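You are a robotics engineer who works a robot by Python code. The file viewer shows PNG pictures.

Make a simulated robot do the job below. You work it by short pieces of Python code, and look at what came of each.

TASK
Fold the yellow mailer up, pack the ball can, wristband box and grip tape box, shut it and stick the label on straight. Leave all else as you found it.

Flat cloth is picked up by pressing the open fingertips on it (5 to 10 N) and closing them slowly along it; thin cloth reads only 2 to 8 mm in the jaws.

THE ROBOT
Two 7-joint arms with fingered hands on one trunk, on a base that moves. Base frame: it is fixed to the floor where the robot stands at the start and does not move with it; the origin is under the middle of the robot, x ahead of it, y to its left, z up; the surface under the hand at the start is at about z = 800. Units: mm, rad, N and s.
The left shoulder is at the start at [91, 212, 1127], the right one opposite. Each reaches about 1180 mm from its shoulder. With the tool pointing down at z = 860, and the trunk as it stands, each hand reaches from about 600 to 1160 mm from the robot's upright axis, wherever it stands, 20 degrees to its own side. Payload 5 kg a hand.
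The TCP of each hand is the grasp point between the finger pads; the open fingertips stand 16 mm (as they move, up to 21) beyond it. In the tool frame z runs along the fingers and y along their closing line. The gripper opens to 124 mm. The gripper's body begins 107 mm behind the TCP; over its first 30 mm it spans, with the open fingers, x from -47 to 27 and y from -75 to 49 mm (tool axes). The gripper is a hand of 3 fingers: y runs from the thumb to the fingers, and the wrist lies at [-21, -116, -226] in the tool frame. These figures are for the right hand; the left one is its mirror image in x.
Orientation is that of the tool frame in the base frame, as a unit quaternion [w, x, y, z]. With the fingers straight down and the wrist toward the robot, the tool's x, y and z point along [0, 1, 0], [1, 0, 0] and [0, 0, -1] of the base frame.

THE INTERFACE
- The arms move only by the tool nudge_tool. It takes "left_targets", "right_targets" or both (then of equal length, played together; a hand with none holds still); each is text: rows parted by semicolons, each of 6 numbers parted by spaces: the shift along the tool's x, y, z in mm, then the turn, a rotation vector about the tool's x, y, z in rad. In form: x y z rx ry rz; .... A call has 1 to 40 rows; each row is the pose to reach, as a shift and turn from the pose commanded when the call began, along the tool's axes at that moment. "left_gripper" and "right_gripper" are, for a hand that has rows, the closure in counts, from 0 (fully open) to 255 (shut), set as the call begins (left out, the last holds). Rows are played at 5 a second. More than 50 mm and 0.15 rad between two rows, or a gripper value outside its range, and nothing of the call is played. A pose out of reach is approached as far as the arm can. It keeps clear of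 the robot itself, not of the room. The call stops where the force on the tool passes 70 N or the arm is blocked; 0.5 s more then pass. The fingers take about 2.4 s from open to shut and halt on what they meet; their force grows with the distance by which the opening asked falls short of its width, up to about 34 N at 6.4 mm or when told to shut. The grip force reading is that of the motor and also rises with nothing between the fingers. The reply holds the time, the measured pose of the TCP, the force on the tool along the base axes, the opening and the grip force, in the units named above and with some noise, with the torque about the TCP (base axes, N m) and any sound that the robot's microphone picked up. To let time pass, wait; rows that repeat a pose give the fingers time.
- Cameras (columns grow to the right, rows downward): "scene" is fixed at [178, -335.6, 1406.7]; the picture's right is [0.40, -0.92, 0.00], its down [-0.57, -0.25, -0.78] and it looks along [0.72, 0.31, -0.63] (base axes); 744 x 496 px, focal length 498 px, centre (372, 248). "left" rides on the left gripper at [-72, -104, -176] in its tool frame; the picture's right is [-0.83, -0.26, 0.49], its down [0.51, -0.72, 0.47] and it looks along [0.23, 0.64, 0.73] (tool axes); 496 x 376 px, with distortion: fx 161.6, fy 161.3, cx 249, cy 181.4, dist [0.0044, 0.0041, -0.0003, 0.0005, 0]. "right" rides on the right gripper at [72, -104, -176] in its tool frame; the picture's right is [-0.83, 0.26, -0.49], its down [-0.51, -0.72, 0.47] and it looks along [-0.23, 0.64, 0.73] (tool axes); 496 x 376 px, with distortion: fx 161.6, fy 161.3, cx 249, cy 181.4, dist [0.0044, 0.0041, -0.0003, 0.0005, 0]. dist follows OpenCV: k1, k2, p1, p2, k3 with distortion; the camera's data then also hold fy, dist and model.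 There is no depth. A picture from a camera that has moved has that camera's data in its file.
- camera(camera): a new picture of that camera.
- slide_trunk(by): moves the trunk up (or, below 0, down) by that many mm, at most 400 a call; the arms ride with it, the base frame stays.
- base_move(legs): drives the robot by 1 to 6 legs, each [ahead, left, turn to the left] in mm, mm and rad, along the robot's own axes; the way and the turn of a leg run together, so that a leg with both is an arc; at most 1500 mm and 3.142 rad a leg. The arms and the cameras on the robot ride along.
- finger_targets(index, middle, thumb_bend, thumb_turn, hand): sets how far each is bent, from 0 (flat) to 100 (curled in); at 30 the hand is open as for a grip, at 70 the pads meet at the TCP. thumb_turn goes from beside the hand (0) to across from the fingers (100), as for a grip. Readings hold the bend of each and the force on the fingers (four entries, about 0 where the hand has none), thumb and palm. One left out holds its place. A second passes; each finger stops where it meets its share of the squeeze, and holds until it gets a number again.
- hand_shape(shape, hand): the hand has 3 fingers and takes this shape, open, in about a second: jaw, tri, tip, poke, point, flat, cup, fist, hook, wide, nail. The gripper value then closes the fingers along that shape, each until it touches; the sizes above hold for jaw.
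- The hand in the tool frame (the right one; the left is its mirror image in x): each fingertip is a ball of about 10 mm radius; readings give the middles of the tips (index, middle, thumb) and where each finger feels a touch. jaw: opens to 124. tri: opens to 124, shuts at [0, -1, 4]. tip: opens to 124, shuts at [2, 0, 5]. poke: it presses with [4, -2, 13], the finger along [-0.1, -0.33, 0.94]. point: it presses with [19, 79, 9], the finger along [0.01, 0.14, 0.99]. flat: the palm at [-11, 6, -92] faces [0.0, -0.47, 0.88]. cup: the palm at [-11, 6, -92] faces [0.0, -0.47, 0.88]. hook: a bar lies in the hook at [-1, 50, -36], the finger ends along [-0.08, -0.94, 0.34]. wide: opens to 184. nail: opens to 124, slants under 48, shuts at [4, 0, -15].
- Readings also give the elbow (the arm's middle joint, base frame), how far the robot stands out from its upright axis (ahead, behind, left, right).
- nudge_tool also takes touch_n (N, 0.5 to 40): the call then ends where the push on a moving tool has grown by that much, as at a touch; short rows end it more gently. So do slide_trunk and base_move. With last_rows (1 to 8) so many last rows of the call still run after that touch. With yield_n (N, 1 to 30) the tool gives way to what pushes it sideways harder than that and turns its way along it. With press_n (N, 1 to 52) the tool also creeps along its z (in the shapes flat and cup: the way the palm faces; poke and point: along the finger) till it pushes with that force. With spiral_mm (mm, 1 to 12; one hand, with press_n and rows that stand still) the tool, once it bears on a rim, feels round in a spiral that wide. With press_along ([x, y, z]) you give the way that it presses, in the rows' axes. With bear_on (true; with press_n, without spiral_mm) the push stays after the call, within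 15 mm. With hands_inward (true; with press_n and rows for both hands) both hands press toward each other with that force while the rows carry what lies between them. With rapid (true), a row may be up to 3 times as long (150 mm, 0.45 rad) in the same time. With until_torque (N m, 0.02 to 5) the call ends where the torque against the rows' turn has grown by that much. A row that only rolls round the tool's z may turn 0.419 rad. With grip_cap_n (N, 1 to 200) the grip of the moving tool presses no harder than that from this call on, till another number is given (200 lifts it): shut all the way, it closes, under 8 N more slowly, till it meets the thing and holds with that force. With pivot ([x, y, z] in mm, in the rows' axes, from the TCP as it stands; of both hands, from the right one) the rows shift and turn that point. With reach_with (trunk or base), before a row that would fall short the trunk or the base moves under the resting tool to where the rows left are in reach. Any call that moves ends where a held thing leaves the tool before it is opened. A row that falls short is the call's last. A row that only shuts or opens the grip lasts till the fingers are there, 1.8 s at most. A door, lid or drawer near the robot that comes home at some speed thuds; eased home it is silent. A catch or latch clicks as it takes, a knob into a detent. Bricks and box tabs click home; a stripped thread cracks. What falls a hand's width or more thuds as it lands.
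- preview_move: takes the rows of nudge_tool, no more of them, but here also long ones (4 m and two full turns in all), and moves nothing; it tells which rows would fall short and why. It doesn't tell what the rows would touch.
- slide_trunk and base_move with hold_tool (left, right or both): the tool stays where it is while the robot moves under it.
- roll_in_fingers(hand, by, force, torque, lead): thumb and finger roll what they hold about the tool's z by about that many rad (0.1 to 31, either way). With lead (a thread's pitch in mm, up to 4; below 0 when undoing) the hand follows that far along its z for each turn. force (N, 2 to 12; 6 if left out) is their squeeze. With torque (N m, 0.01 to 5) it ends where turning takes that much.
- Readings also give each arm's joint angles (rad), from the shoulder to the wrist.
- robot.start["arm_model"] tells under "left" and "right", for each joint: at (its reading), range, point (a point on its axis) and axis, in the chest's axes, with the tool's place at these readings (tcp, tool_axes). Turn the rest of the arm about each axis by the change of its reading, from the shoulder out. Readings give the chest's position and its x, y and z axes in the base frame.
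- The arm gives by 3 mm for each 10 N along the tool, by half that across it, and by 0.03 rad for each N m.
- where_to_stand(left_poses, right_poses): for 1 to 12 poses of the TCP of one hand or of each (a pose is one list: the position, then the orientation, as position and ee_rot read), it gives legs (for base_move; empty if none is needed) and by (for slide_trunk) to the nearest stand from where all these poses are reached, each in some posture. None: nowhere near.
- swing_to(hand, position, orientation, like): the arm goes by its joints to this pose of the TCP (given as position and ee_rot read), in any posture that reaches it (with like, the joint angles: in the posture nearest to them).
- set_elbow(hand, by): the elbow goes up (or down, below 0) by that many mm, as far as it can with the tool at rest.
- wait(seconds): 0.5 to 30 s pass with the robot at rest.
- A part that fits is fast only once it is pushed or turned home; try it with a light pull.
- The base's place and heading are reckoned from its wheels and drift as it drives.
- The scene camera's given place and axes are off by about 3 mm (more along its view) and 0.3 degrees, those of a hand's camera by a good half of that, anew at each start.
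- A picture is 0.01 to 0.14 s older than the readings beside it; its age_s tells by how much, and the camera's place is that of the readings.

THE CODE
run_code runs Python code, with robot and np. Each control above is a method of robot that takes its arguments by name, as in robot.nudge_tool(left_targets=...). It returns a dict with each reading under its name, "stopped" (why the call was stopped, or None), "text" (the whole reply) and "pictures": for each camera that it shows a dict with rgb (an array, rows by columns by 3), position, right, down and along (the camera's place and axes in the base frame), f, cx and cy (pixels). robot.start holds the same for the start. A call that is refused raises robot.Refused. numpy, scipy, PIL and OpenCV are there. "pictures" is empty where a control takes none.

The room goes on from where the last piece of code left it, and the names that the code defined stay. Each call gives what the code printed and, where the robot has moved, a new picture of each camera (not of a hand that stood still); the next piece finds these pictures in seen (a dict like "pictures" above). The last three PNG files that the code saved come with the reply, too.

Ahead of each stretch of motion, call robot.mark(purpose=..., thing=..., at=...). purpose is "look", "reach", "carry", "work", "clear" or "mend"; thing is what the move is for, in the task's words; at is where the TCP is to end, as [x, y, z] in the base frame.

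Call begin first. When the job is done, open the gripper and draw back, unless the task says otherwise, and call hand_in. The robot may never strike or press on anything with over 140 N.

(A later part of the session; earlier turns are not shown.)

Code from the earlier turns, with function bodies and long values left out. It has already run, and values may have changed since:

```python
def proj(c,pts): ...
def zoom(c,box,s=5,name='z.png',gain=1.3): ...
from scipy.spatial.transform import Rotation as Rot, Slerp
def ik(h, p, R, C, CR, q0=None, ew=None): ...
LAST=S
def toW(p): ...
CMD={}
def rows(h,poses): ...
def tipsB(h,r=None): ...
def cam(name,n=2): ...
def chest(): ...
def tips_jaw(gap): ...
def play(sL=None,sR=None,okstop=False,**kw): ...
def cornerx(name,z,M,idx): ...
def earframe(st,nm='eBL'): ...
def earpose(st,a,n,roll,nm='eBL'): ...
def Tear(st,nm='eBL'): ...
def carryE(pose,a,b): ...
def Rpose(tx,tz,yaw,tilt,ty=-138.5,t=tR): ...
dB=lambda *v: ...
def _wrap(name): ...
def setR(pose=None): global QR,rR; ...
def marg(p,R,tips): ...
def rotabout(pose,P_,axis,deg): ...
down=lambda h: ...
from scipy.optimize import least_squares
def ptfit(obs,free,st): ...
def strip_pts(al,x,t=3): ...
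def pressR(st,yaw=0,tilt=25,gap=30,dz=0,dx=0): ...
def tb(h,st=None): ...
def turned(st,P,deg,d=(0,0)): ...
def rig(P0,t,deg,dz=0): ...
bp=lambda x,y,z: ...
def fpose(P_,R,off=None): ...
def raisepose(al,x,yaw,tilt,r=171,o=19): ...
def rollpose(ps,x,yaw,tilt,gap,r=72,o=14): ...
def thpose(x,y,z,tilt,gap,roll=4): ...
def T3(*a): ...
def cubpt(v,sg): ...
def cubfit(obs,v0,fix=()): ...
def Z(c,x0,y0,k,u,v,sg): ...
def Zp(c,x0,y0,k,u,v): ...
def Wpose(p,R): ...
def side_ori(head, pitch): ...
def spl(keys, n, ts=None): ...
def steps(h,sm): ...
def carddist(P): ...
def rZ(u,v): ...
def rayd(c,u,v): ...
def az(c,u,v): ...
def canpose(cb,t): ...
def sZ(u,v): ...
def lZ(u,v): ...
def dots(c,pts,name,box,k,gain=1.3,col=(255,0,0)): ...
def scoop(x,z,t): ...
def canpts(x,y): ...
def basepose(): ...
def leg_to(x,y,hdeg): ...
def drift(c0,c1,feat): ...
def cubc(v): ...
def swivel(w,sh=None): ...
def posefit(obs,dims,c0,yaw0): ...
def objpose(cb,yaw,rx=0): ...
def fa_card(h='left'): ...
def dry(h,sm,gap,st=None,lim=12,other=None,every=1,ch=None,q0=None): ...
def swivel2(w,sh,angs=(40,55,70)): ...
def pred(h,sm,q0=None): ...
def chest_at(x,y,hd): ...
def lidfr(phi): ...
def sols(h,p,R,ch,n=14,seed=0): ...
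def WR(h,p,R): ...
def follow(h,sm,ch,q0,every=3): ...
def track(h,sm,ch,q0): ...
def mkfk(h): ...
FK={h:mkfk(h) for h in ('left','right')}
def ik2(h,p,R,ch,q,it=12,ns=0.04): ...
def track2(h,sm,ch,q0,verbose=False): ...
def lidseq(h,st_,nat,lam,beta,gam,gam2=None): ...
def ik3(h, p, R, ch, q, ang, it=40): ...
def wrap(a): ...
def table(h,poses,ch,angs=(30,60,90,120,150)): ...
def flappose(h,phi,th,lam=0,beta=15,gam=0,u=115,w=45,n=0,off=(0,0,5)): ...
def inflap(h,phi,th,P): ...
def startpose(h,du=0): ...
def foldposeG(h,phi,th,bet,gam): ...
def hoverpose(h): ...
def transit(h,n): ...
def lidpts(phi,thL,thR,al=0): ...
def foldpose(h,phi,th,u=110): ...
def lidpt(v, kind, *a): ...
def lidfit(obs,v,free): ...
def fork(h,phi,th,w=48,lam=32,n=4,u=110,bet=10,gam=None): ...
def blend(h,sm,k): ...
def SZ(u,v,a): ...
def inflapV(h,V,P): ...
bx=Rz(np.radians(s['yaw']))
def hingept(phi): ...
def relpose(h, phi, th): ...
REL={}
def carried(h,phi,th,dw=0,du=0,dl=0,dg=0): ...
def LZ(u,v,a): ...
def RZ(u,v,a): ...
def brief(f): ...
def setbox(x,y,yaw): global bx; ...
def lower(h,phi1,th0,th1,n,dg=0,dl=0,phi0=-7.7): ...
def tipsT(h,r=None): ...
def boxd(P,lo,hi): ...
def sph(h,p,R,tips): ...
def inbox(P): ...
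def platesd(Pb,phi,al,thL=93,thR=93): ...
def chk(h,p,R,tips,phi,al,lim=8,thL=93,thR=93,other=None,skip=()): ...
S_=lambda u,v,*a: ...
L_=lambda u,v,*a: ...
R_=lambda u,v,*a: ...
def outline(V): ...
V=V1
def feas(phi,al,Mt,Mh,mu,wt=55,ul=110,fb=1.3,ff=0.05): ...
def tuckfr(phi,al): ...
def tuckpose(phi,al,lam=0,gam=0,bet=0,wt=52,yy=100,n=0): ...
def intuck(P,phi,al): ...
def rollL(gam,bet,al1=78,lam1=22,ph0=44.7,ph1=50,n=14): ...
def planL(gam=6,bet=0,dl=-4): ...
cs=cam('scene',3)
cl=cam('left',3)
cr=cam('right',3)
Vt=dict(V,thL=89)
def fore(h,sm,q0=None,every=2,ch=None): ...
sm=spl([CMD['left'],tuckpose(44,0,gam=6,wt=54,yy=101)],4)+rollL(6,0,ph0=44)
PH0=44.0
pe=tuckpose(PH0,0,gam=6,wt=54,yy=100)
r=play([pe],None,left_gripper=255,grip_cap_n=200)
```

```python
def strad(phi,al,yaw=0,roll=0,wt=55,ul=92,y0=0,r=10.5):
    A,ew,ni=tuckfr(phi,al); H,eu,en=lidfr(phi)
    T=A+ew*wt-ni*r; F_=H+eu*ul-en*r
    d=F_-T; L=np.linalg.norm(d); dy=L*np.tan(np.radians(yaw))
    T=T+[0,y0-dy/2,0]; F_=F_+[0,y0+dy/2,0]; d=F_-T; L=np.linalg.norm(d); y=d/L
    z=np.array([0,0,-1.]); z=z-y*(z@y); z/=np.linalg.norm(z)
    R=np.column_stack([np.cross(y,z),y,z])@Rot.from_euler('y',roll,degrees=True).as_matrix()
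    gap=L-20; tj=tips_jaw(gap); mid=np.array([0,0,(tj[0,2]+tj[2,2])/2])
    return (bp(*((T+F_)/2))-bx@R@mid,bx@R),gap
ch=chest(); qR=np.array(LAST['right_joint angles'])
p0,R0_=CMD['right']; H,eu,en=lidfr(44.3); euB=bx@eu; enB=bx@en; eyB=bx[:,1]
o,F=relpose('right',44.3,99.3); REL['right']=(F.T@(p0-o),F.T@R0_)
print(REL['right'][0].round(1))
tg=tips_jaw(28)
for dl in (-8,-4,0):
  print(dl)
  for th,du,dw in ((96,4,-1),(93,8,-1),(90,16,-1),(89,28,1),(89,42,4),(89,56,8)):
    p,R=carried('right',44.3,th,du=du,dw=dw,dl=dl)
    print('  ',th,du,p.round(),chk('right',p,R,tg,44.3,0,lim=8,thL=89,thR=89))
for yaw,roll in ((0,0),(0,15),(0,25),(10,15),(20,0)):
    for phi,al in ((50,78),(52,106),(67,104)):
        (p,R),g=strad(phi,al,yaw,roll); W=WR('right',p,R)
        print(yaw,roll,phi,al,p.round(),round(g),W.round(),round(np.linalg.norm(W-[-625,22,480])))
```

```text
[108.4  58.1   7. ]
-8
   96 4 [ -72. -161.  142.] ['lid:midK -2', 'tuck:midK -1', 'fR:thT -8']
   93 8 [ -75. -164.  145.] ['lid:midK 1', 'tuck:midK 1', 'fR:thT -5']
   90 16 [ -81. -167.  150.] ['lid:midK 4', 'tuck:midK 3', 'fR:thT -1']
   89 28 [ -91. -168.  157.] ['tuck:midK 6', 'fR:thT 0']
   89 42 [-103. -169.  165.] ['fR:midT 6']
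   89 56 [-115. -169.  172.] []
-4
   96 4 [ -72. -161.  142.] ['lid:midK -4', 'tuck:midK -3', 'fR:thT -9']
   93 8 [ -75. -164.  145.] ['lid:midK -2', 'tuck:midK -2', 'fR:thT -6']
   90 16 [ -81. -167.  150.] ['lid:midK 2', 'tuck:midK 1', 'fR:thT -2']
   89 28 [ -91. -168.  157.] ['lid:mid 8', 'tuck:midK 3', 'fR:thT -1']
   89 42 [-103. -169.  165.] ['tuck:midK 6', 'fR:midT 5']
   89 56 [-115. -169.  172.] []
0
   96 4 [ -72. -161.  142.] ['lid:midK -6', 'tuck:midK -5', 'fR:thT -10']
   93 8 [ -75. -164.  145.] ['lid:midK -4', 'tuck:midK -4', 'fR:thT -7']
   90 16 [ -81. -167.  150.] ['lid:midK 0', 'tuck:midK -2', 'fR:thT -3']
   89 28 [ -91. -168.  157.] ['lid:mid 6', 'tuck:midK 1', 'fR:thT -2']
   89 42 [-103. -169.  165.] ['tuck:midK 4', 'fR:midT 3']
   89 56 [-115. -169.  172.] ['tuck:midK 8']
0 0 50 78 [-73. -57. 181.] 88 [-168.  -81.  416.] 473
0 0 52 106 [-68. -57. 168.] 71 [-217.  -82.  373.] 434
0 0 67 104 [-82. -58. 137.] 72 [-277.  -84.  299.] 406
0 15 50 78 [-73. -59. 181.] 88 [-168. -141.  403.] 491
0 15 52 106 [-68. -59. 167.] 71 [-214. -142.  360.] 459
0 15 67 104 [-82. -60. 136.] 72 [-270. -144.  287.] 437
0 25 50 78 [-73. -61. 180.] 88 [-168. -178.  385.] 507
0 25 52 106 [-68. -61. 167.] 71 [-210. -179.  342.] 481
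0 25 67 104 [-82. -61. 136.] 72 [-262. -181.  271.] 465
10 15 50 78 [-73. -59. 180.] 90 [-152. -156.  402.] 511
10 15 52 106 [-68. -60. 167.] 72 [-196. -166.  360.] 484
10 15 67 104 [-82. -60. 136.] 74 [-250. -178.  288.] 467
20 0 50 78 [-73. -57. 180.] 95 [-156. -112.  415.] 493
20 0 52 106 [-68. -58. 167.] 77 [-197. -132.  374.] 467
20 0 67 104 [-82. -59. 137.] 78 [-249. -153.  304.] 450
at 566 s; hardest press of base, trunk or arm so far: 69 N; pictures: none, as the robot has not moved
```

```python
def carR(th,du,dw,dl,dn):
    p,R=carried('right',44.3,th,du=du,dw=dw,dl=dl); return p-eyB*dn,R
(ps,Rs),g0=strad(50,78,3,20)
k2=carR(89,54,6,-6,5)
sl=Slerp([0,1],Rot.from_matrix([k2[1],Rs]))
ks=[(p0,R0_),carR(92,8,-2,-8,4),carR(89,26,0,-9,5),k2,(k2[0]+euB*12-eyB*45+enB*4,sl(0.12).as_matrix()),(k2[0]+euB*16-eyB*85+[0,0,10],sl(0.25).as_matrix())]
smA=spl(ks,11,ts=[0,2.6,4.4,6.2,8.6,11])
tg=tips_jaw(32); print(steps('right',smA))
for i,(p,R) in enumerate(smA): print(i,p.round(),chk('right',p,R,tg,44.3,0,lim=10,thL=89,thR=89))
pre=(ps+Rs@[0,0,-62.],Rs)
ks2=[smA[-1],(np.array([-110,-250,265.]),sl(0.6).as_matrix()),(np.array([-88,-185,290.]),sl(0.88).as_matrix()),(pre[0]+[0,-20,22],Rs),pre]
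smB=spl(ks2,16,ts=[0,5,9,13.5,16]); sL=rollL(6,0,ph0=44,n=16,lam1=14)
print(steps('left',sL))
for i,(p,R) in enumerate(smB):
    t=(i+1)/16; al=78*max(0,(t-0.08)/0.92); ph=44+6*t
    print(i,p.round(),round(al),chk('right',p,R,tips_jaw(min(110,32+10*(i+1))),ph,al,lim=30,thL=89,thR=89,other=('left',*sL[i],tips_jaw(0))))
q=fore('right',smA+smB+[(ps,Rs)]+[strad(ph,al,3,20)[0] for ph,al in ((51,92),(52,106),(60,106),(67,104))])
```

```text
(np.float64(23.9), 0.103)
0 [ -70. -163.  140.] ['front:th 9', 'wr:th 9', 'lid:midK -5', 'tuck:midK -3', 'fR:thT -7']
1 [ -72. -167.  143.] ['lid:midK -2', 'tuck:midK -2', 'fR:thT -1']
2 [ -76. -170.  147.] ['lid:midK 1', 'tuck:midK 0', 'fR:midT 3']
3 [ -84. -173.  154.] ['lid:mid 7', 'tuck:midK 3', 'fR:midT 1']
4 [ -96. -174.  162.] ['tuck:midK 6', 'fR:midT 1']
5 [-111. -174.  171.] ['tuck:midK 8', 'fR:midT 10']
6 [-117. -183.  175.] ['tuck:midK 7']
7 [-121. -206.  177.] ['tuck:midK 6']
8 [-122. -226.  180.] []
9 [-122. -243.  186.] []
10 [-121. -259.  194.] []
(np.float64(6.4), 0.137)
0 [-120. -259.  212.] 0 []
1 [-118. -258.  228.] 4 []
2 [-116. -256.  243.] 9 []
3 [-113. -253.  255.] 14 []
4 [-110. -250.  265.] 20 []
5 [-106. -241.  274.] 25 []
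6 [-100. -224.  282.] 30 []
7 [ -94. -204.  288.] 36 []
8 [ -88. -185.  290.] 41 []
9 [ -82. -166.  288.] 46 []
10 [ -76. -144.  281.] 52 []
11 [ -70. -124.  273.] 57 []
12 [ -66. -107.  264.] 62 []
13 [-66. -96. 256.] 67 []
14 [-66. -87. 248.] 73 []
15 [-66. -81. 238.] 78 []
0 e 0.0 [-0.01  0.55  0.38  2.19 -1.66  0.46  1.73] E [-736. -246.  100.] W [-304. -246.  197.] table 181
2 e 0.0 [-0.03  0.64  0.42  2.16 -1.46  0.55  1.51] E [-732. -282.  126.] W [-298. -275.  215.] table 192
4 e 0.0 [-0.08  0.66  0.48  2.2  -1.42  0.58  1.49] E [-748. -289.  139.] W [-316. -282.  233.] table 216
6 e 0.0 [-0.16  0.68  0.54  2.26 -1.47  0.54  1.65] E [-771. -297.  158.] W [-338. -284.  251.] table 244
8 e 0.0 [-0.21  0.75  0.63  2.23 -1.5   0.56  1.87] E [-773. -326.  189.] W [-339. -320.  276.] table 265
10 e 0.0 [-0.25  0.84  0.71  2.2  -1.56  0.61  2.15] E [-763. -354.  222.] W [-330. -346.  311.] table 290
12 e 0.0 [-0.18  0.9   0.75  2.23 -1.73  0.79  2.57] E [-731. -374.  233.] W [-313. -339.  372.] table 335
14 e 0.0 [ 0.1   0.87  0.7   2.22 -1.83  1.13  2.84] E [-665. -362.  192.] W [-288. -333.  422.] table 362
16 e 0.0 [ 0.49  0.68  0.61  2.19 -1.98  1.61  2.99] E [-543. -300.  123.] W [-258. -324.  461.] table 312
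18 e 33.2 [ 0.82  0.43  0.57  2.17 -2.23  2.01  3.  ] E [-403. -199.   98.] W [-220. -294.  490.] table 204
20 e 117.3 [ 0.92  0.35  0.5   2.17 -2.35  2.01  3.  ] E [-358. -160.  103.] W [-190. -262.  497.] table 166
22 e 155.1 [ 0.96  0.22  0.47  2.17 -2.51  2.01  3.  ] E [-332. -102.   99.] W [-168. -225.  486.] table 140
24 e 172.4 [ 0.97  0.13  0.46  2.18 -2.62  2.01  3.  ] E [-323.  -57.   94.] W [-156. -200.  471.] table 130
26 e 153.2 [ 0.94  0.08  0.46  2.19 -2.66  2.01  3.  ] E [-335.  -36.   82.] W [-156. -185.  453.] table 135
28 e 11.1 [ 0.75 -0.02  0.49  2.24 -2.65  2.01  3.  ] E [-412.   10.   36.] W [-186. -167.  374.] table 171
30 e 0.0 [ 0.6  -0.1   0.58  2.3  -2.51  1.74  2.85] E [-482.   45.   13.] W [-238. -171.  313.] table 198
31 e 0.0 [ 0.52 -0.13  0.61  2.31 -2.42  1.61  2.77] E [-521.   58.    6.] W [-260. -173.  279.] table 205
at 566 s; hardest press of base, trunk or arm so far: 69 N; pictures: none, as the robot has not moved
```

```python
full=smA+smB+[(ps,Rs)]+[strad(ph,al,3,20)[0] for ph,al in ((51,92),(52,106),(60,106),(67,104))]
print(robot.preview_move(right_targets=rows('right',full))['text'])
brief(table); brief(ik)
```

```text
right hand would fall short: row 19, 20, 21, 22, 23, 24, 25, 26, 27, 28, 29 (row 19: joint 6, 7 at its end (1 is at the shoulder); short by 12.0 mm and 0.052 rad; another posture of the arm reaches the last pose; with reach_with the robot looks for a place from which the rows are in reach)
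right fingertips at the last pose, as now bent (base frame): [[624.0, -195.0, 936.0], [630.0, -220.0, 932.0], [596.0, -195.0, 921.0]]
table (h, poses, ch, angs=(30, 60, 90, 120, 150)) : poses get_iter for_iter unpack_sequenc =>nm_; unpack_sequenc =>p, R; b_list0 =>row; angs get_iter for_iter =>a; ik3 h, p R, ch b_list0 (1.2, 1.0, -1.2, 1.7, 0, -0.8, list_extend a call6 unpack_sequenc =>q, e; q 5 [] 0 compare_opbool(>) pj_if_false q 4 copy copy [] np .pi {+=} swap swap =>; q 5 copy copy [] -1 {*=} swap swap =>; q 6 copy copy [] np .pi {+=} swap swap =>; row .append|self e 0.005 compare_opbool(<) pj_if_false '(%4.1f %4.1f %4.1f)' wrap q 4 [] call1 q 5 [] wrap q 6 [] call1 b_tuple3 {%} jump_forward '      --        ' call1 pop_top jump_backward end_for pop_top print '%-10s' nm_ {%} ' ' .join|self row call1 call2 pop_top jump_backward end_for pop_top return_const

ik (h, p, R, C, CR, q0=None, ew=None) : AM h [] =>m; np .array|self m 'range' [] call1 .T unpack_sequenc =>lo, hi; np .clip|self q0 pj_if_not_none m 'at' [] jump_forward q0 lo 0.02 {+} hi 0.02 {-} call3 =>q0; CR .T p C {-} {@} =>pc; CR .T R {@} =>Rc; C CR Rc ew h pc q0 b_tuple7 <code object f at 0x7fb085f2c9 make_function set_function_a =>f; least_squares f q0 lo, hi b_tuple2 60 ('bounds', 'max_nfev') call_kw =>s; fk h s .x call2 unpack_sequenc =>a, b; =>pts; s .x np .linalg .norm|self s .fun None 6 binary_slice call1 pts CR .T {@} C {+} b_tuple3 return_value
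at 566 s; hardest press of base, trunk or arm so far: 69 N; pictures: scene
```

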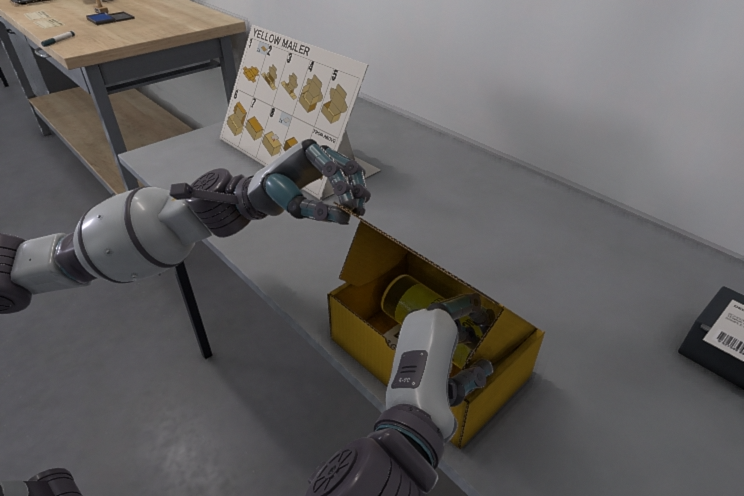

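```python
brief(ik3)
poses=[('now',CMD['right']),('out',smA[-1]),('B4',smB[4]),('B8',smB[8]),('B12',smB[12]),('pre',pre),('st78',(ps,Rs)),('st106',strad(52,106,3,20)[0]),('st67',strad(67,104,3,20)[0])]
table('right',poses,ch,angs=(30,50,70,90,110,130,150))
for nm,(p,R) in poses:
    row=[]
    for a in (30,60,90,120,150):
        q,e=ik3('right',p,R,ch,[1.2,1.0,-1.2,1.7,0,-0.8,0],a)
        q2,e2,JJ=ik2('right',p,R,ch,q,it=1,ns=0)
        row.append(str(np.round(JJ[3]).astype(int).tolist())+str(np.round(q[:3],1).tolist()) if e<0.005 else '--')
    print(nm,*row)
```

```text
ik3 (h, p, R, ch, q, ang, it=40) : h 'left' compare_opbool(==) pj_if_false 1 jump_forward -1 =>sg; np .array|self q float call2 =>q, ch; 1 [] .T p, ch 0 [] {-} {@} =>pc, ch; 1 [] .T R {@} =>Rc, ch; 1 [] .T np .array|self b_list0 (0, 0, 1.0) list_extend call1 {@} =>upc; sg upc b_tuple2 <code object sw at 0x7fb07b7c8 make_function set_function_a =>sw; range it call1 get_iter extended_arg for_iter =>k; FK h [] q call1 unpack_sequenc =>t, Rt; =>Ps, As; np .concatenate|self pc, t {-} 300 {/} Rot .from_matrix|self Rc, Rt .T {@} call1 .as_rotvec|self call0 np .radians|self ang call1 sw Ps call1 {-} np .pi {+} 2 np .pi {*} {%} np .pi {-} b_list1 b_list3 call1 =>e; np .abs|self e call1 .max|self call0 0.001 compare_opbool(<) pj_if_false pop_top extended_arg jump_forward np .vstack|self np .cross|self As, t Ps {-} call2 .T 300 {/} As .T b_list2 call1 =>Jm; np .zeros|self 7 call1 =>g; range 4 call1 get_iter for_iter =>j; q .copy|self call0 =>dq; dq j copy copy [] 0.0001 {+=} swap swap =>; sw FK h [] dq call1 2 [] call1 sw Ps call1 {-} np .pi {+} 2 np .pi {*} {%} np .pi {-} 0.0001 {/} g j =>; jump_backward end_for pop_top np .vstack|self Jm g b_list2 call1 =>Jm; q np .clip|self Jm .T np .linalg .solve|self Jm Jm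 .T {@} 0.0001 np .eye|self 7 call1 {*} {+} e call2 {@} -0.4 0.4 call3 {+} =>q; extended_arg jump_backward end_for pop_top q np .abs|self e call1 .max|self call0 b_tuple2 return_value

now        (-1.2 -1.3  2.1)       --         (-1.3 -0.6  1.9) (-1.3 -0.3  1.7) (-0.0 -0.1  0.3) ( 1.3 -0.3 -1.2) ( 1.3 -0.6 -1.3)
out        (-1.5 -0.8  2.7) (-1.6 -0.5  2.7)       --               --         ( 1.6 -0.5 -1.0) ( 1.5 -0.8 -1.0) ( 1.4 -1.2 -1.1)
B4               --         (-1.9 -0.1 -2.6) ( 1.6 -0.2 -0.0) ( 1.5 -0.6 -0.0) ( 1.4 -0.9 -0.1) ( 1.3 -1.2 -0.2) ( 1.2 -1.5 -0.3)
B8               --               --         ( 1.7 -0.5  0.4) ( 1.6 -0.9  0.4) ( 1.4 -1.2  0.4) ( 1.3 -1.5  0.4) ( 1.1 -1.8  0.2)
B12              --               --         ( 1.6 -0.6  0.8) ( 1.5 -0.9  0.7) ( 1.4 -1.2  0.7) ( 1.2 -1.5  0.6) ( 1.1 -1.8  0.5)
pre        (-2.2 -0.1 -1.4) ( 1.6 -0.3  0.9) ( 1.5 -0.6  0.9) ( 1.4 -0.9  0.8) ( 1.3 -1.2  0.7) ( 1.2 -1.5  0.6) ( 1.0 -1.8  0.5)
st78       (-0.5 -0.1  3.1) ( 1.1 -0.3  1.3) ( 1.3 -0.6  1.1) ( 1.2 -0.9  0.9) ( 1.2 -1.2  0.8) ( 1.1 -1.5  0.6) ( 0.9 -1.7  0.4)
st106      (-0.7 -0.5  3.1) (-0.0 -0.3  2.3) ( 0.6 -0.4  1.5) ( 0.9 -0.7  1.0) ( 1.0 -0.9  0.7) ( 0.9 -1.2  0.5) ( 0.9 -1.5  0.3)
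st67       (-0.8 -0.8  3.0) (-0.6 -0.6  2.6) (-0.2 -0.4  2.0) ( 0.4 -0.5  1.2) ( 0.7 -0.6  0.7) ( 0.8 -0.9  0.4) ( 0.9 -1.1  0.1)
now [-402, -405, 586][-0.5, 2.1, -0.2] [-561, -460, 470][-0.2, 1.6, -0.2] [-685, -425, 313][-0.3, 1.2, 0.1] [-742, -309, 156][-0.1, 0.7, 0.3] [-716, -143, 40][0.1, 0.3, 0.5]
out [-533, -401, 701][0.2, 2.1, -0.8] [-677, -448, 566][1.2, 1.9, -1.4] -- [-758, -340, 198][-0.2, 0.8, 0.7] [-672, -214, 63][0.2, 0.5, 0.8]
B4 [-539, -335, 797][0.3, 2.4, -0.7] [-651, -426, 653][0.8, 2.0, -0.8] [-700, -451, 457][2.1, 1.9, -1.8] [-671, -405, 261][-0.0, 1.0, 0.7] [-573, -299, 118][0.4, 0.7, 0.7]
B8 -- -- [-604, -462, 489][1.7, 1.7, -1.3] [-567, -425, 295][0.4, 1.2, 0.3] [-478, -315, 154][0.7, 0.7, 0.4]
B12 -- [-447, -402, 652][3.3, 1.1, -3.1] [-527, -456, 478][2.0, 1.5, -1.6] [-503, -410, 284][0.7, 1.1, -0.0] [-438, -284, 142][0.8, 0.7, 0.2]
pre [-360, -263, 783][3.1, 0.7, -3.3] [-448, -403, 650][3.1, 1.1, -3.0] [-508, -453, 463][1.8, 1.5, -1.4] [-496, -401, 268][0.7, 1.1, -0.1] [-443, -268, 126][0.7, 0.6, 0.2]
st78 [-364, -273, 776][3.0, 0.7, -3.2] [-447, -409, 634][2.9, 1.1, -2.9] [-500, -449, 430][1.4, 1.4, -1.1] [-511, -387, 236][0.6, 1.0, -0.1] [-479, -245, 95][0.6, 0.6, 0.1]
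st106 [-365, -295, 754][2.9, 0.8, -3.3] [-465, -423, 610][2.9, 1.2, -3.0] [-542, -453, 404][0.8, 1.4, -0.6] [-569, -381, 212][0.4, 1.0, 0.0] [-543, -231, 71][0.5, 0.5, 0.2]
st67 [-352, -333, 690][2.8, 0.9, -3.3] [-485, -441, 556][2.8, 1.3, -3.0] [-598, -448, 361][0.1, 1.3, -0.1] [-651, -356, 180][0.1, 0.9, 0.1] [-637, -194, 48][0.2, 0.4, 0.3]
at 566 s; hardest press of base, trunk or arm so far: 69 N; pictures: none, as the robot has not moved
```

```python
def strad2(phi,al,yaw=0,roll=0,wt=50,ul=92,y0=0,r=10.5,gam=0):
    A,ew,ni=tuckfr(phi,al); H,eu,en=lidfr(phi)
    F_=A+ew*wt-ni*r; T=H+eu*ul-en*r
    L=np.linalg.norm(F_-T); dy=L*np.tan(np.radians(yaw))
    T=T+[0,y0-dy/2,0]; F_=F_+[0,y0+dy/2,0]; d=F_-T; L=np.linalg.norm(d); y=d/L
    z=np.array([0,0,-1.]); z=z-y*(z@y); z/=np.linalg.norm(z)
    R=np.column_stack([np.cross(y,z),y,z])@Rot.from_euler('y',roll,degrees=True).as_matrix()
    gap=L-20; tj=tips_jaw(gap); mid=np.array([0,0,(tj[0,2]+tj[2,2])/2])
    return (bp(*((T+F_)/2))-bx@R@mid,bx@R),gap
def tab2(h,poses,angs=(30,50,70,90,110,130,150),br=1):
    for nm,(p,R) in poses:
        row=[]
        for a in angs:
            q,e=ik3(h,p,R,ch,[1.2,1.0,-1.2,1.7,0,-0.8,0],a)
            if e>0.005: q,e=ik3(h,p,R,ch,[0.3,1.0,0.2,1.9,-1.5,0.8,1.5],a)
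            if q[5]*br<0: q[4]+=np.pi;q[5]*=-1;q[6]+=np.pi
            row.append('(%4.1f %4.1f %4.1f)'%(wrap(q[4]),wrap(q[5]),wrap(q[6])) if e<0.005 else '      --        ')
        print('%-9s'%nm,*row,WR(h,p,R).round())
for yaw,roll in ((0,0),(0,-15),(0,-25),(8,-20)):
    print(yaw,roll)
    tab2('right',[('%d/%d'%(ph,al),strad2(ph,al,yaw,roll)[0]) for ph,al in ((50,78),(52,106),(67,104))],angs=(30,60,90,120,150))
```

```text
0 0
50/78     (-0.5  1.5  0.3) (-0.8  1.7  0.6) (-1.1  2.0  0.9) (-1.3  2.4  1.0) (-1.6  2.8  1.1) [ 71. -33. 393.]
52/106    (-0.6  1.2  0.4) (-1.0  1.5  0.7) (-1.3  1.9  0.9) (-1.5  2.3  1.0) (-1.9  2.7  0.9) [ 24. -34. 407.]
67/104    (-0.8  0.8  0.5) (-1.2  1.2  0.8) (-1.5  1.7  0.9) (-1.7  2.1  0.9) (-2.2  2.5  0.7) [-52. -36. 392.]
0 -15
50/78     (-0.3  1.4  0.1) (-0.7  1.6  0.4) (-1.0  1.9  0.7) (-1.2  2.3  0.9) (-1.5  2.7  1.0) [ 72. -94. 391.]
52/106    (-0.4  1.2  0.1) (-0.8  1.4  0.4) (-1.1  1.8  0.7) (-1.4  2.2  0.8) (-1.7  2.6  0.8) [ 26. -95. 405.]
67/104    (-0.5  0.8  0.1) (-1.0  1.1  0.5) (-1.3  1.5  0.7) (-1.6  2.0  0.7) (-1.9  2.4  0.6) [-50. -97. 389.]
0 -25
50/78     (-0.2  1.5 -0.1) (-0.6  1.6  0.3) (-0.9  1.9  0.6) (-1.2  2.2  0.8) (-1.4  2.6  1.0) [  72. -133.  380.]
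52/106    (-0.3  1.2 -0.1) (-0.7  1.4  0.2) (-1.0  1.7  0.5) (-1.3  2.1  0.7) (-1.6  2.5  0.7) [  28. -135.  394.]
67/104    (-0.4  0.8 -0.2) (-0.9  1.1  0.3) (-1.2  1.5  0.5) (-1.5  1.9  0.6) (-1.8  2.4  0.5) [ -45. -137.  379.]
8 -20
50/78     (-0.2  1.4  0.1) (-0.6  1.6  0.4) (-0.9  1.8  0.7) (-1.2  2.2  0.9) (-1.4  2.5  1.1) [  63. -133.  386.]
52/106    (-0.3  1.1  0.0) (-0.7  1.3  0.4) (-1.1  1.7  0.7) (-1.3  2.1  0.8) (-1.6  2.5  0.9) [  18. -128.  400.]
67/104    (-0.4  0.8  0.1) (-1.0  1.1  0.5) (-1.3  1.5  0.7) (-1.6  1.9  0.8) (-1.9  2.4  0.7) [ -56. -121.  385.]
at 566 s; hardest press of base, trunk or arm so far: 69 N; pictures: none, as the robot has not moved
```

```python
def fkB(h,q,ch):
    t,Rt,Ps,As=FK[h](np.array(q,float))
    return ch[0]+ch[1]@t, ch[1]@Rt, ch[0]+Ps@ch[1].T
print(fkB('right',qR,ch)[0].round(),CMD['right'][0].round())
def qsol(h,p,R,a,br=-1):
    for q0 in ([0.4,1.1,0.2,2.0,1.3*(-br),-1.2*(-br),0.5],[1.2,1.0,-1.2,1.7,0,-0.8,0]):
        q,e=ik3(h,p,R,ch,q0,a)
        if e<0.005: break
    if q[5]*br<0: q[4]+=np.pi;q[5]*=-1;q[6]+=np.pi
    q[4]=wrap(q[4]);q[6]=wrap(q[6]); return q,e
def swingsim(h,qa,qb,gap=40,phi=44.3,al=0,n=10):
    pa=fkB(h,qa,ch)[0];pb=fkB(h,qb,ch)[0]
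    for t in np.linspace(0,1,n+1):
        p,R,Ps=fkB(h,qa+(qb-qa)*t,ch)
        u=np.clip((p-pa)@(pb-pa)/((pb-pa)@(pb-pa)),0,1)
        nm,P_,r_=sph(h,p,R,tips_jaw(gap))
        print(round(t,1),p.round(),'dev',round(np.linalg.norm(p-pa-u*(pb-pa))),'E',Ps[3].round(),'miny',round((P_[:,1]-r_).min()),chk(h,p,R,tips_jaw(gap),phi,al,lim=50))
qa=np.array([-0.25,0.84,0.71,2.2,-1.56,0.61,2.15])
pB=(np.array([-70,-170,335.]),Rot.from_euler('y',-22,degrees=True).as_matrix()@Rs)
qb,e=qsol('right',*pB,115);print(qb.round(2),e,WR('right',*pB).round())
swingsim('right',qa,qb)
```

```text
[ -70. -157.  139.] [ -69. -157.  139.]
[ 0.17  1.21  0.53  2.23  1.33 -1.01  0.49] 1.1763383688023765e-05 [-234. -274.  500.]
0.0 [-122. -259.  194.] dev 0 E [-764. -355.  223.] miny -408 ['tuck:idxK 43']
0.1 [ -93. -231.  267.] dev 16 E [-745. -365.  227.] miny -401 ['tuck:idx 34']
0.2 [ -71. -223.  335.] dev 45 E [-726. -376.  233.] miny -395 []
0.3 [ -52. -231.  389.] dev 83 E [-708. -385.  240.] miny -388 []
0.4 [ -35. -248.  424.] dev 123 E [-691. -394.  248.] miny -381 []
0.5 [ -18. -265.  437.] dev 149 E [-674. -403.  258.] miny -373 []
0.6 [  -4. -273.  430.] dev 155 E [-658. -411.  269.] miny -366 []
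0.7 [   2. -267.  409.] dev 142 E [-644. -418.  281.] miny -359 []
0.8 [  -5. -245.  380.] dev 110 E [-630. -425.  294.] miny -351 []
0.9 [ -28. -211.  353.] dev 61 E [-617. -431.  308.] miny -344 []
1.0 [ -70. -170.  335.] dev 0 E [-606. -437.  323.] miny -336 ['tuck:thT 42']
at 566 s; hardest press of base, trunk or arm so far: 69 N; pictures: none, as the robot has not moved
```

```python
ks=[(p0,R0_),carR(92,8,-2,-9,3.5),carR(89,26,0,-10,4),carR(89,54,6,-7,4),(k2[0]+euB*12-eyB*45+enB*6,sl(0.10).as_matrix()),(k2[0]+euB*16-eyB*100+[0,0,14],sl(0.25).as_matrix())]
smA=spl(ks,11,ts=[0,2.6,4.4,6.2,8.4,11])
robot.mark(purpose='clear',thing='right dust flap of the yellow mailer',at=toW(smA[-1][0]).tolist())
r=play(None,smA,right_gripper=190)
print(r['left_finger forces'],r['left_fingertips'],r['right_joint angles'])
```

```text
t=568.3 stop=None
 left: B[-104.6   44.2  255.4] F[ 0.8 -0.3  1.3] gap 0.1 g 33.5 elb[-474.  560.   29.] ff[22.3, 11.4, 0.1, 0.0, 32.7, 0.0] tips[[-106, 38, 267], [-89, 40, 249], [-112, 42, 249]]
 right: B[-123.4 -273.3  198. ] F[ 0.2 -0.  -0.9] gap 31.8 g 0.1 elb[-762. -343.  207.] ff[0.0, 0.1, 0.0, 0.0, 0.0, 0.1] tips[[-109, -252, 204], [-99, -269, 213], [-137, -290, 181]]
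   left_touch [[-9.2, 1.8, 5.0], [14.7, 1.2, 5.5], [-1.4, -1.8, 2.0]]
[22.3, 11.4, 0.1, 0.0, 32.7, 0.0] [[-9.3, 7.6, 5.5], [15.0, 7.0, 4.0], [-0.6, -9.9, 3.2]] [-0.213, 0.808, 0.731, 2.183, -1.557, 0.672, 2.133]
at 568 s; hardest press of base, trunk or arm so far: 69 N; pictures: scene, right
```

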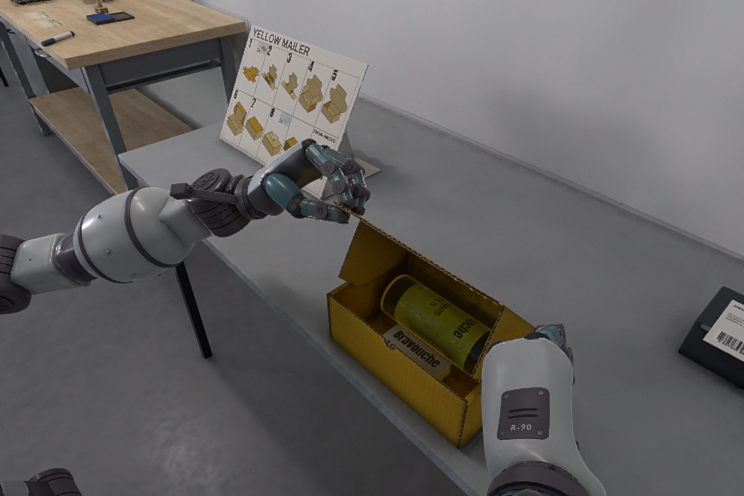

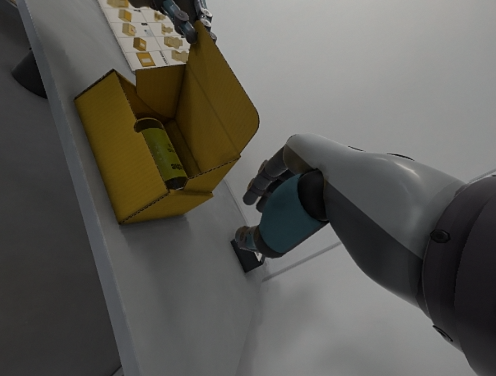

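```python
def rollL(al1,lam1,ph0,ph1,n):
    out=[]
    for i in range(1,n+1):
        t=i/n
        out.append(tuckpose(ph0+(ph1-ph0)*t,al1*t,lam=lam1*min(1,t*3),gam=6,wt=54,yy=100))
    return out
sL=rollL(73,7,44,50,16); print(steps('left',sL))
robot.mark(purpose='work',thing='tuck flap of the yellow mailer',at=toW(sL[-1][0]).tolist())
r=play(sL,None)
print(r['left_finger forces'],r['left_fingertips'],r['left_joint angles'],r['left_ft_torque'])
```

```text
(np.float64(5.7), 0.109)
t=571.9 stop=None
 left: B[-124.1   42.5  174.8] F[ 0.1  0.  -0.1] gap 0.1 g 33.8 elb[-416.  531.   45.] ff[30.2, 1.6, 0.1, 0.0, 32.6, 0.0] tips[[-137, 35, 176], [-114, 39, 186], [-121, 40, 164]]
 right: B[-123.5 -273.9  197.8] F[0.1 0.3 0.5] gap 31.8 g 0.0 elb[-760. -347.  205.] ff[0.0, 0.1, 0.0, 0.0, 0.0, 0.0] tips[[-110, -253, 203], [-99, -269, 213], [-137, -291, 181]]
   left_touch [[-10.9, 4.0, 6.2], [12.1, -4.9, 3.0], [-1.4, -3.7, 2.7]]
  off by left [ 1.9 -2.8  0.7]
[30.2, 1.6, 0.1, 0.0, 32.6, 0.0] [[-9.2, 9.8, 6.6], [14.9, 3.0, 3.4], [-4.5, -10.4, 3.4]] [0.757, 0.227, -0.613, 1.662, -0.822, 1.21, 0.918] [0.0, 0.35, -0.1]
at 572 s; hardest press of base, trunk or arm so far: 69 N; pictures: scene, left
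```

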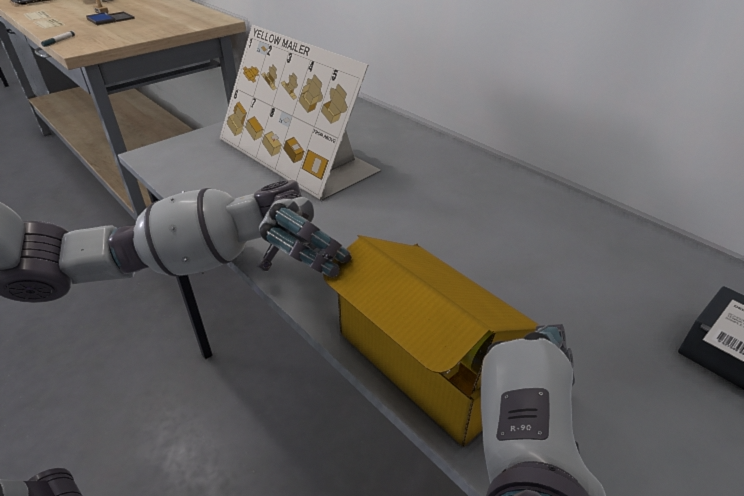

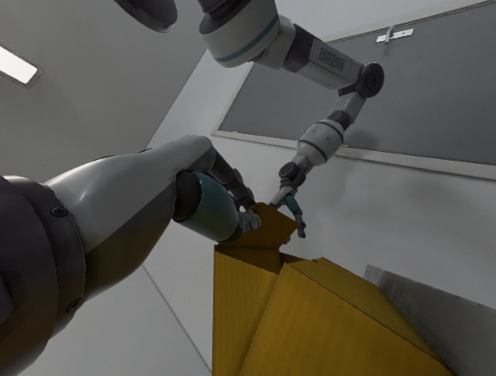

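```python
cs=cam('scene',3);cl=cam('left',3);cr=cam('right',3)
zoom(cs,(290,200,570,460),s=4,name='a.png',gain=1.7)
zoom(cl,(180,170,460,376),s=4,name='b.png',gain=2.2)
zoom(cr,(60,10,300,240),s=4.5,name='c.png',gain=2.2)
```

```text
at 572 s; hardest press of base, trunk or arm so far: 69 N; pictures: a.png, b.png, c.png
```

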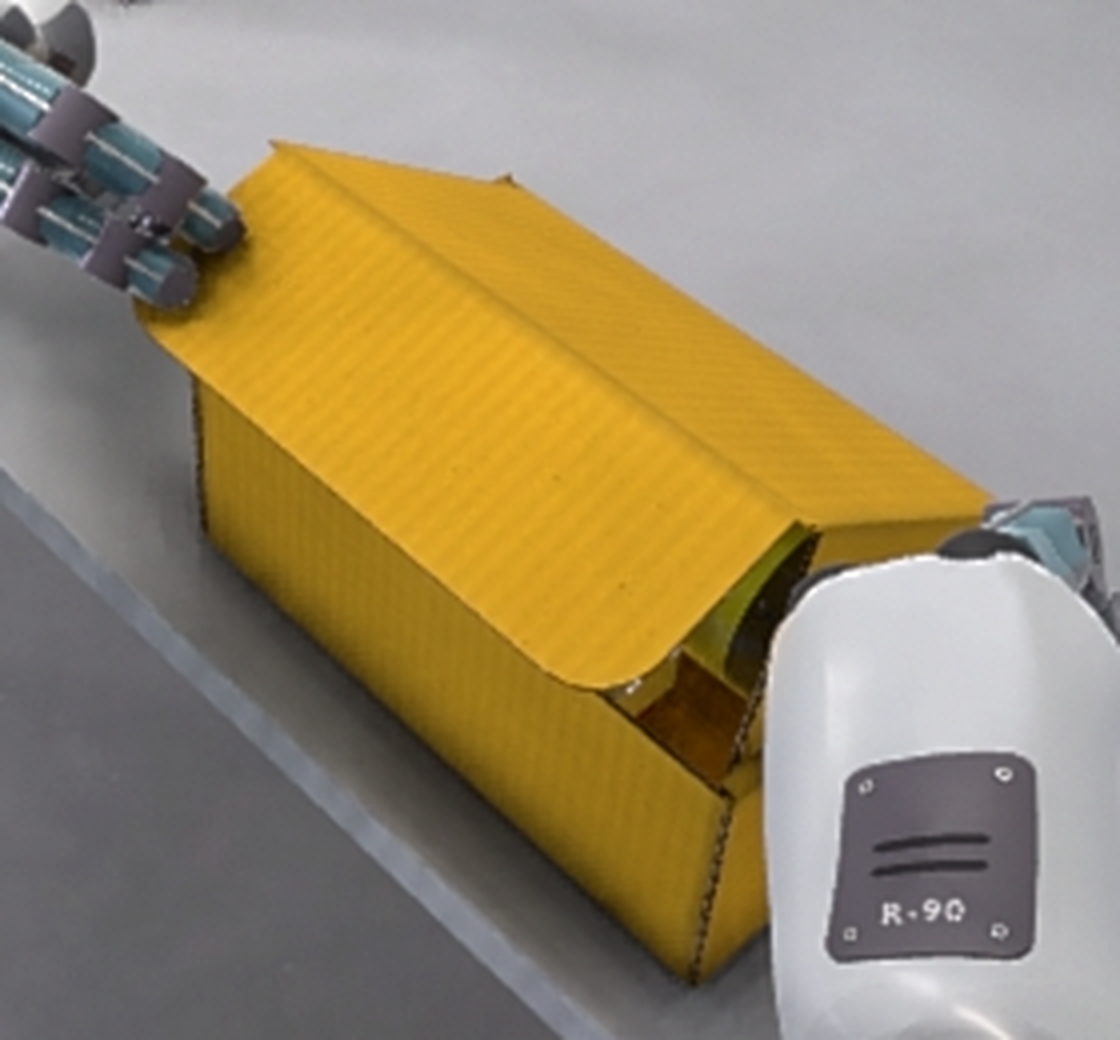

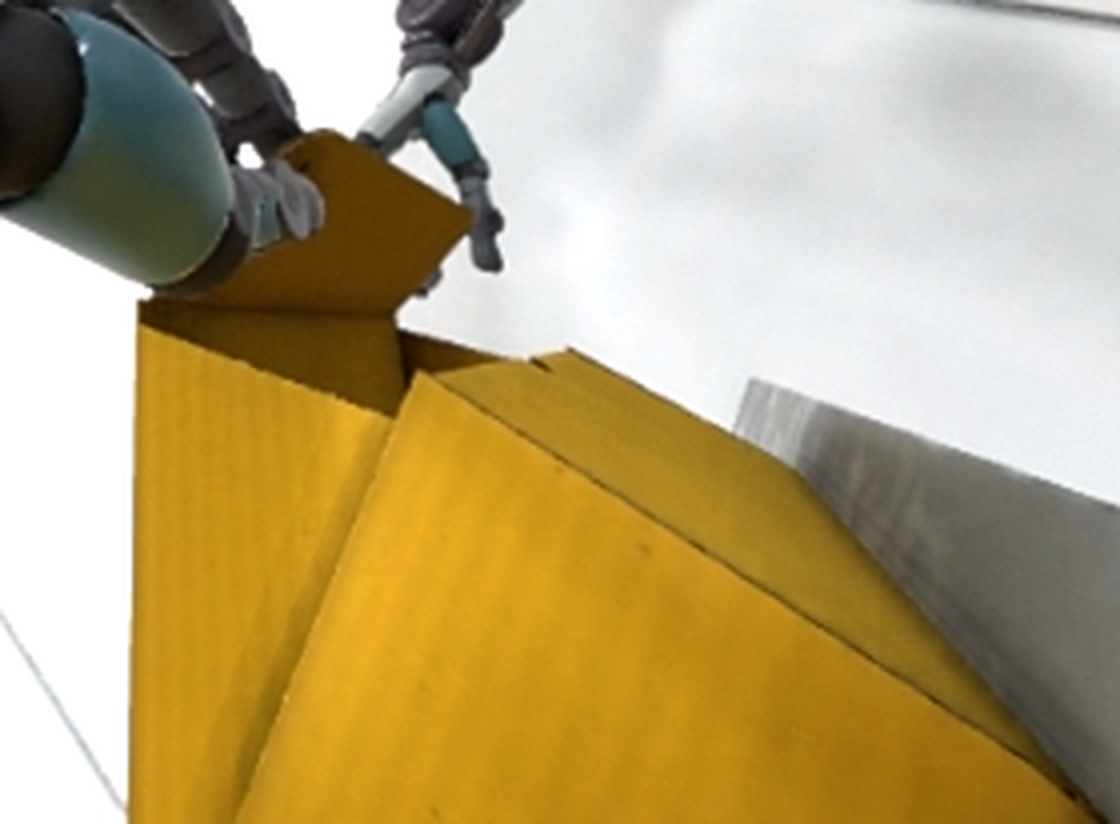

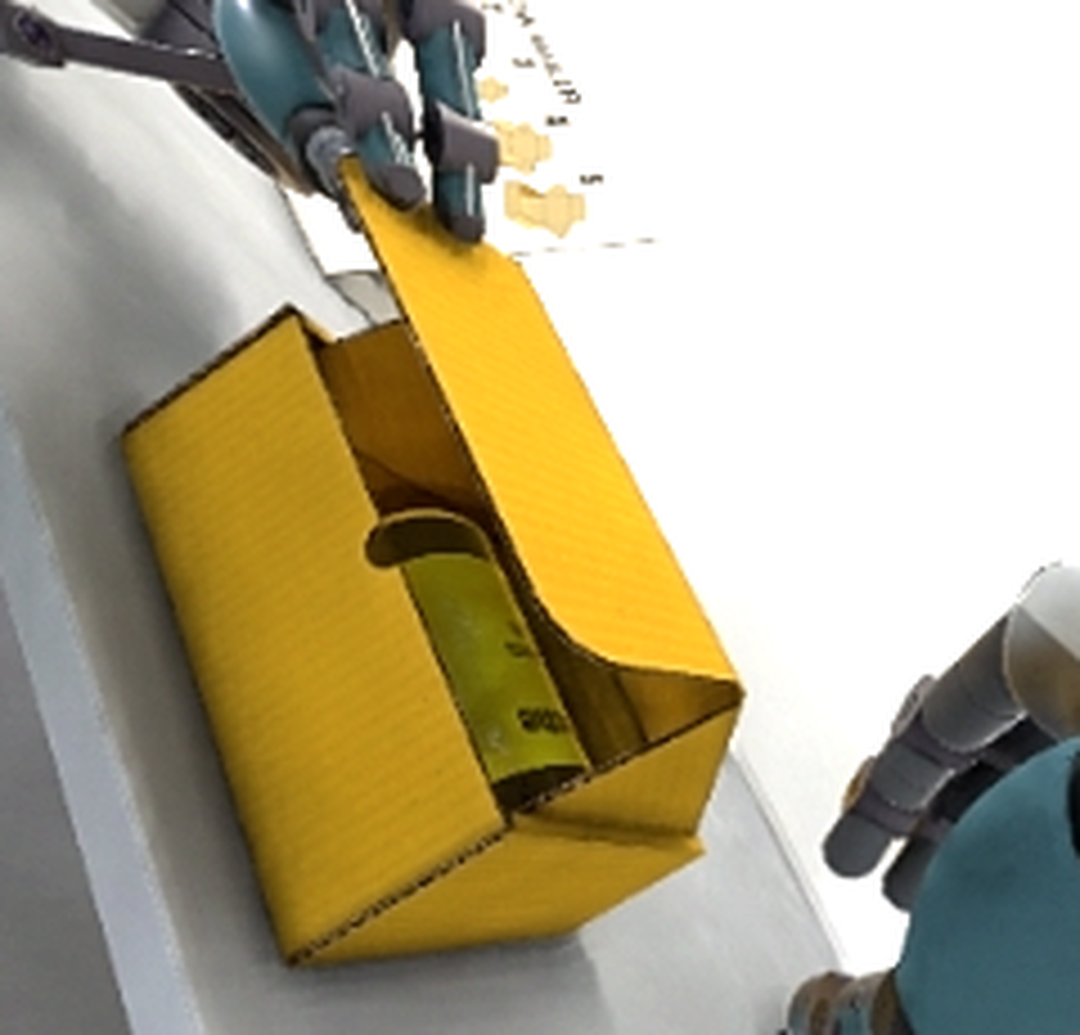

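```python
def tuckcurve(V):
    P_=[(w,113) for w in np.linspace(0,53,8)]+[(53+25*np.sin(a),88+25*np.cos(a)) for a in np.linspace(0,np.pi/2,8)]+[(78,y) for y in np.linspace(88,-88,14)]
    P_+=[(w,-y) for w,y in P_[:16][::-1]]
    return np.array([lidpt(V,'tuck',w,y) for w,y in P_])
def segd(Q,q):
    a=Q[:-1];d=Q[1:]-a; t=np.clip(((q-a)*d).sum(1)/np.maximum((d*d).sum(1),1e-9),0,1)
    return np.linalg.norm(a+d*t[:,None]-q,axis=1).min()
def fit2(obs,cur,V,free):
    def f(z):
        vv=dict(V); vv.update(zip(free,z))
        o=[np.array(proj(c,lidpt(vv,*a))).ravel()-[u,w] for c,u,w,a in obs]
        if cur:
            TC=tuckcurve(vv); pj={}
            for c,u,w in cur:
                if id(c) not in pj: pj[id(c)]=np.array(proj(c,TC)).reshape(-1,2)
                o.append([segd(pj[id(c)],np.array([u,w]))])
        return np.concatenate(o)
    r=least_squares(f,[V[k] for k in free],loss='soft_l1',diff_step=None,x_scale=1.0)
    vv=dict(V); vv.update({k:round(float(x),1) for k,x in zip(free,r.x)}); return vv,np.round(r.fun,1).tolist()
def mk(c,x0,y0,k): return (lambda u,v,*a:Zp(c,x0,y0,k,u,v)+((a,) if a else ()))
S_=mk(cs,290,200,4);L_=mk(cl,180,170,4);R_=mk(cr,60,10,4.5)
obs=[S_(203,533,'box',-81,129,0),S_(695,985,'box',-81,-129,0),S_(733,795,'box',-81,-129,101),S_(512,178,'box',81,129,101),S_(275,143,'lid',159,118),S_(800,522,'tuck',0,-113),
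 R_(290,305,'box',-81,129,101),R_(120,435,'box',-81,129,0),R_(290,968,'box',-81,-129,0),R_(512,826,'box',-81,-129,101),R_(703,850,'box',81,-129,101),R_(745,690,'lid',159,-118),R_(520,262,'lid',159,118),
 L_(415,370,'box',-81,129,101),L_(572,347,'box',-81,-129,101),L_(140,300,'lid',159,118)]
cur=[S_(300,460),S_(480,612),S_(590,688),S_(660,660),S_(140,322),R_(420,350),R_(500,530),R_(570,635),R_(640,668),L_(470,210),L_(400,170),L_(330,130)]
V2,res=fit2(obs,cur,dict(V,phi=50,al=60,thL=89,thR=89),['x','y','yaw','phi','al'])
print(V2,res)
dots(cs,outline(V2),'a.png',(290,200,570,460),4,gain=1.7)
dots(cr,outline(V2),'c.png',(60,10,300,240),4.5,gain=2.2)
setbox(V2['x'],V2['y'],V2['yaw']); print(intuck(tipsB('left'),V2['phi'],V2['al']))
```

```text
{'x': -25.4, 'y': -60.3, 'yaw': -1.2, 'phi': 56.5, 'thL': 89, 'thR': 89, 'al': 50.9, 'hx': 0} [0.3, 0.7, -0.5, 0.5, -0.6, 2.2, -2.4, -0.7, -1.5, 0.4, -1.2, -0.6, -0.2, 0.5, -1.4, 0.5, -0.8, -0.2, -0.8, 1.2, -0.4, -0.2, -1.8, 1.8, -2.0, 0.6, 3.2, 0.9, 0.0, 1.0, 1.0, 1.2, 0.6, 0.6, 2.1, 0.3, 1.0, 0.0, 0.7, 1.0, 1.3, 0.4, 0.1, 0.8]
[[64, 93, -7], [39, 98, -10], [52, 99, 10]]
at 572 s; hardest press of base, trunk or arm so far: 69 N; pictures: a.png, c.png
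```

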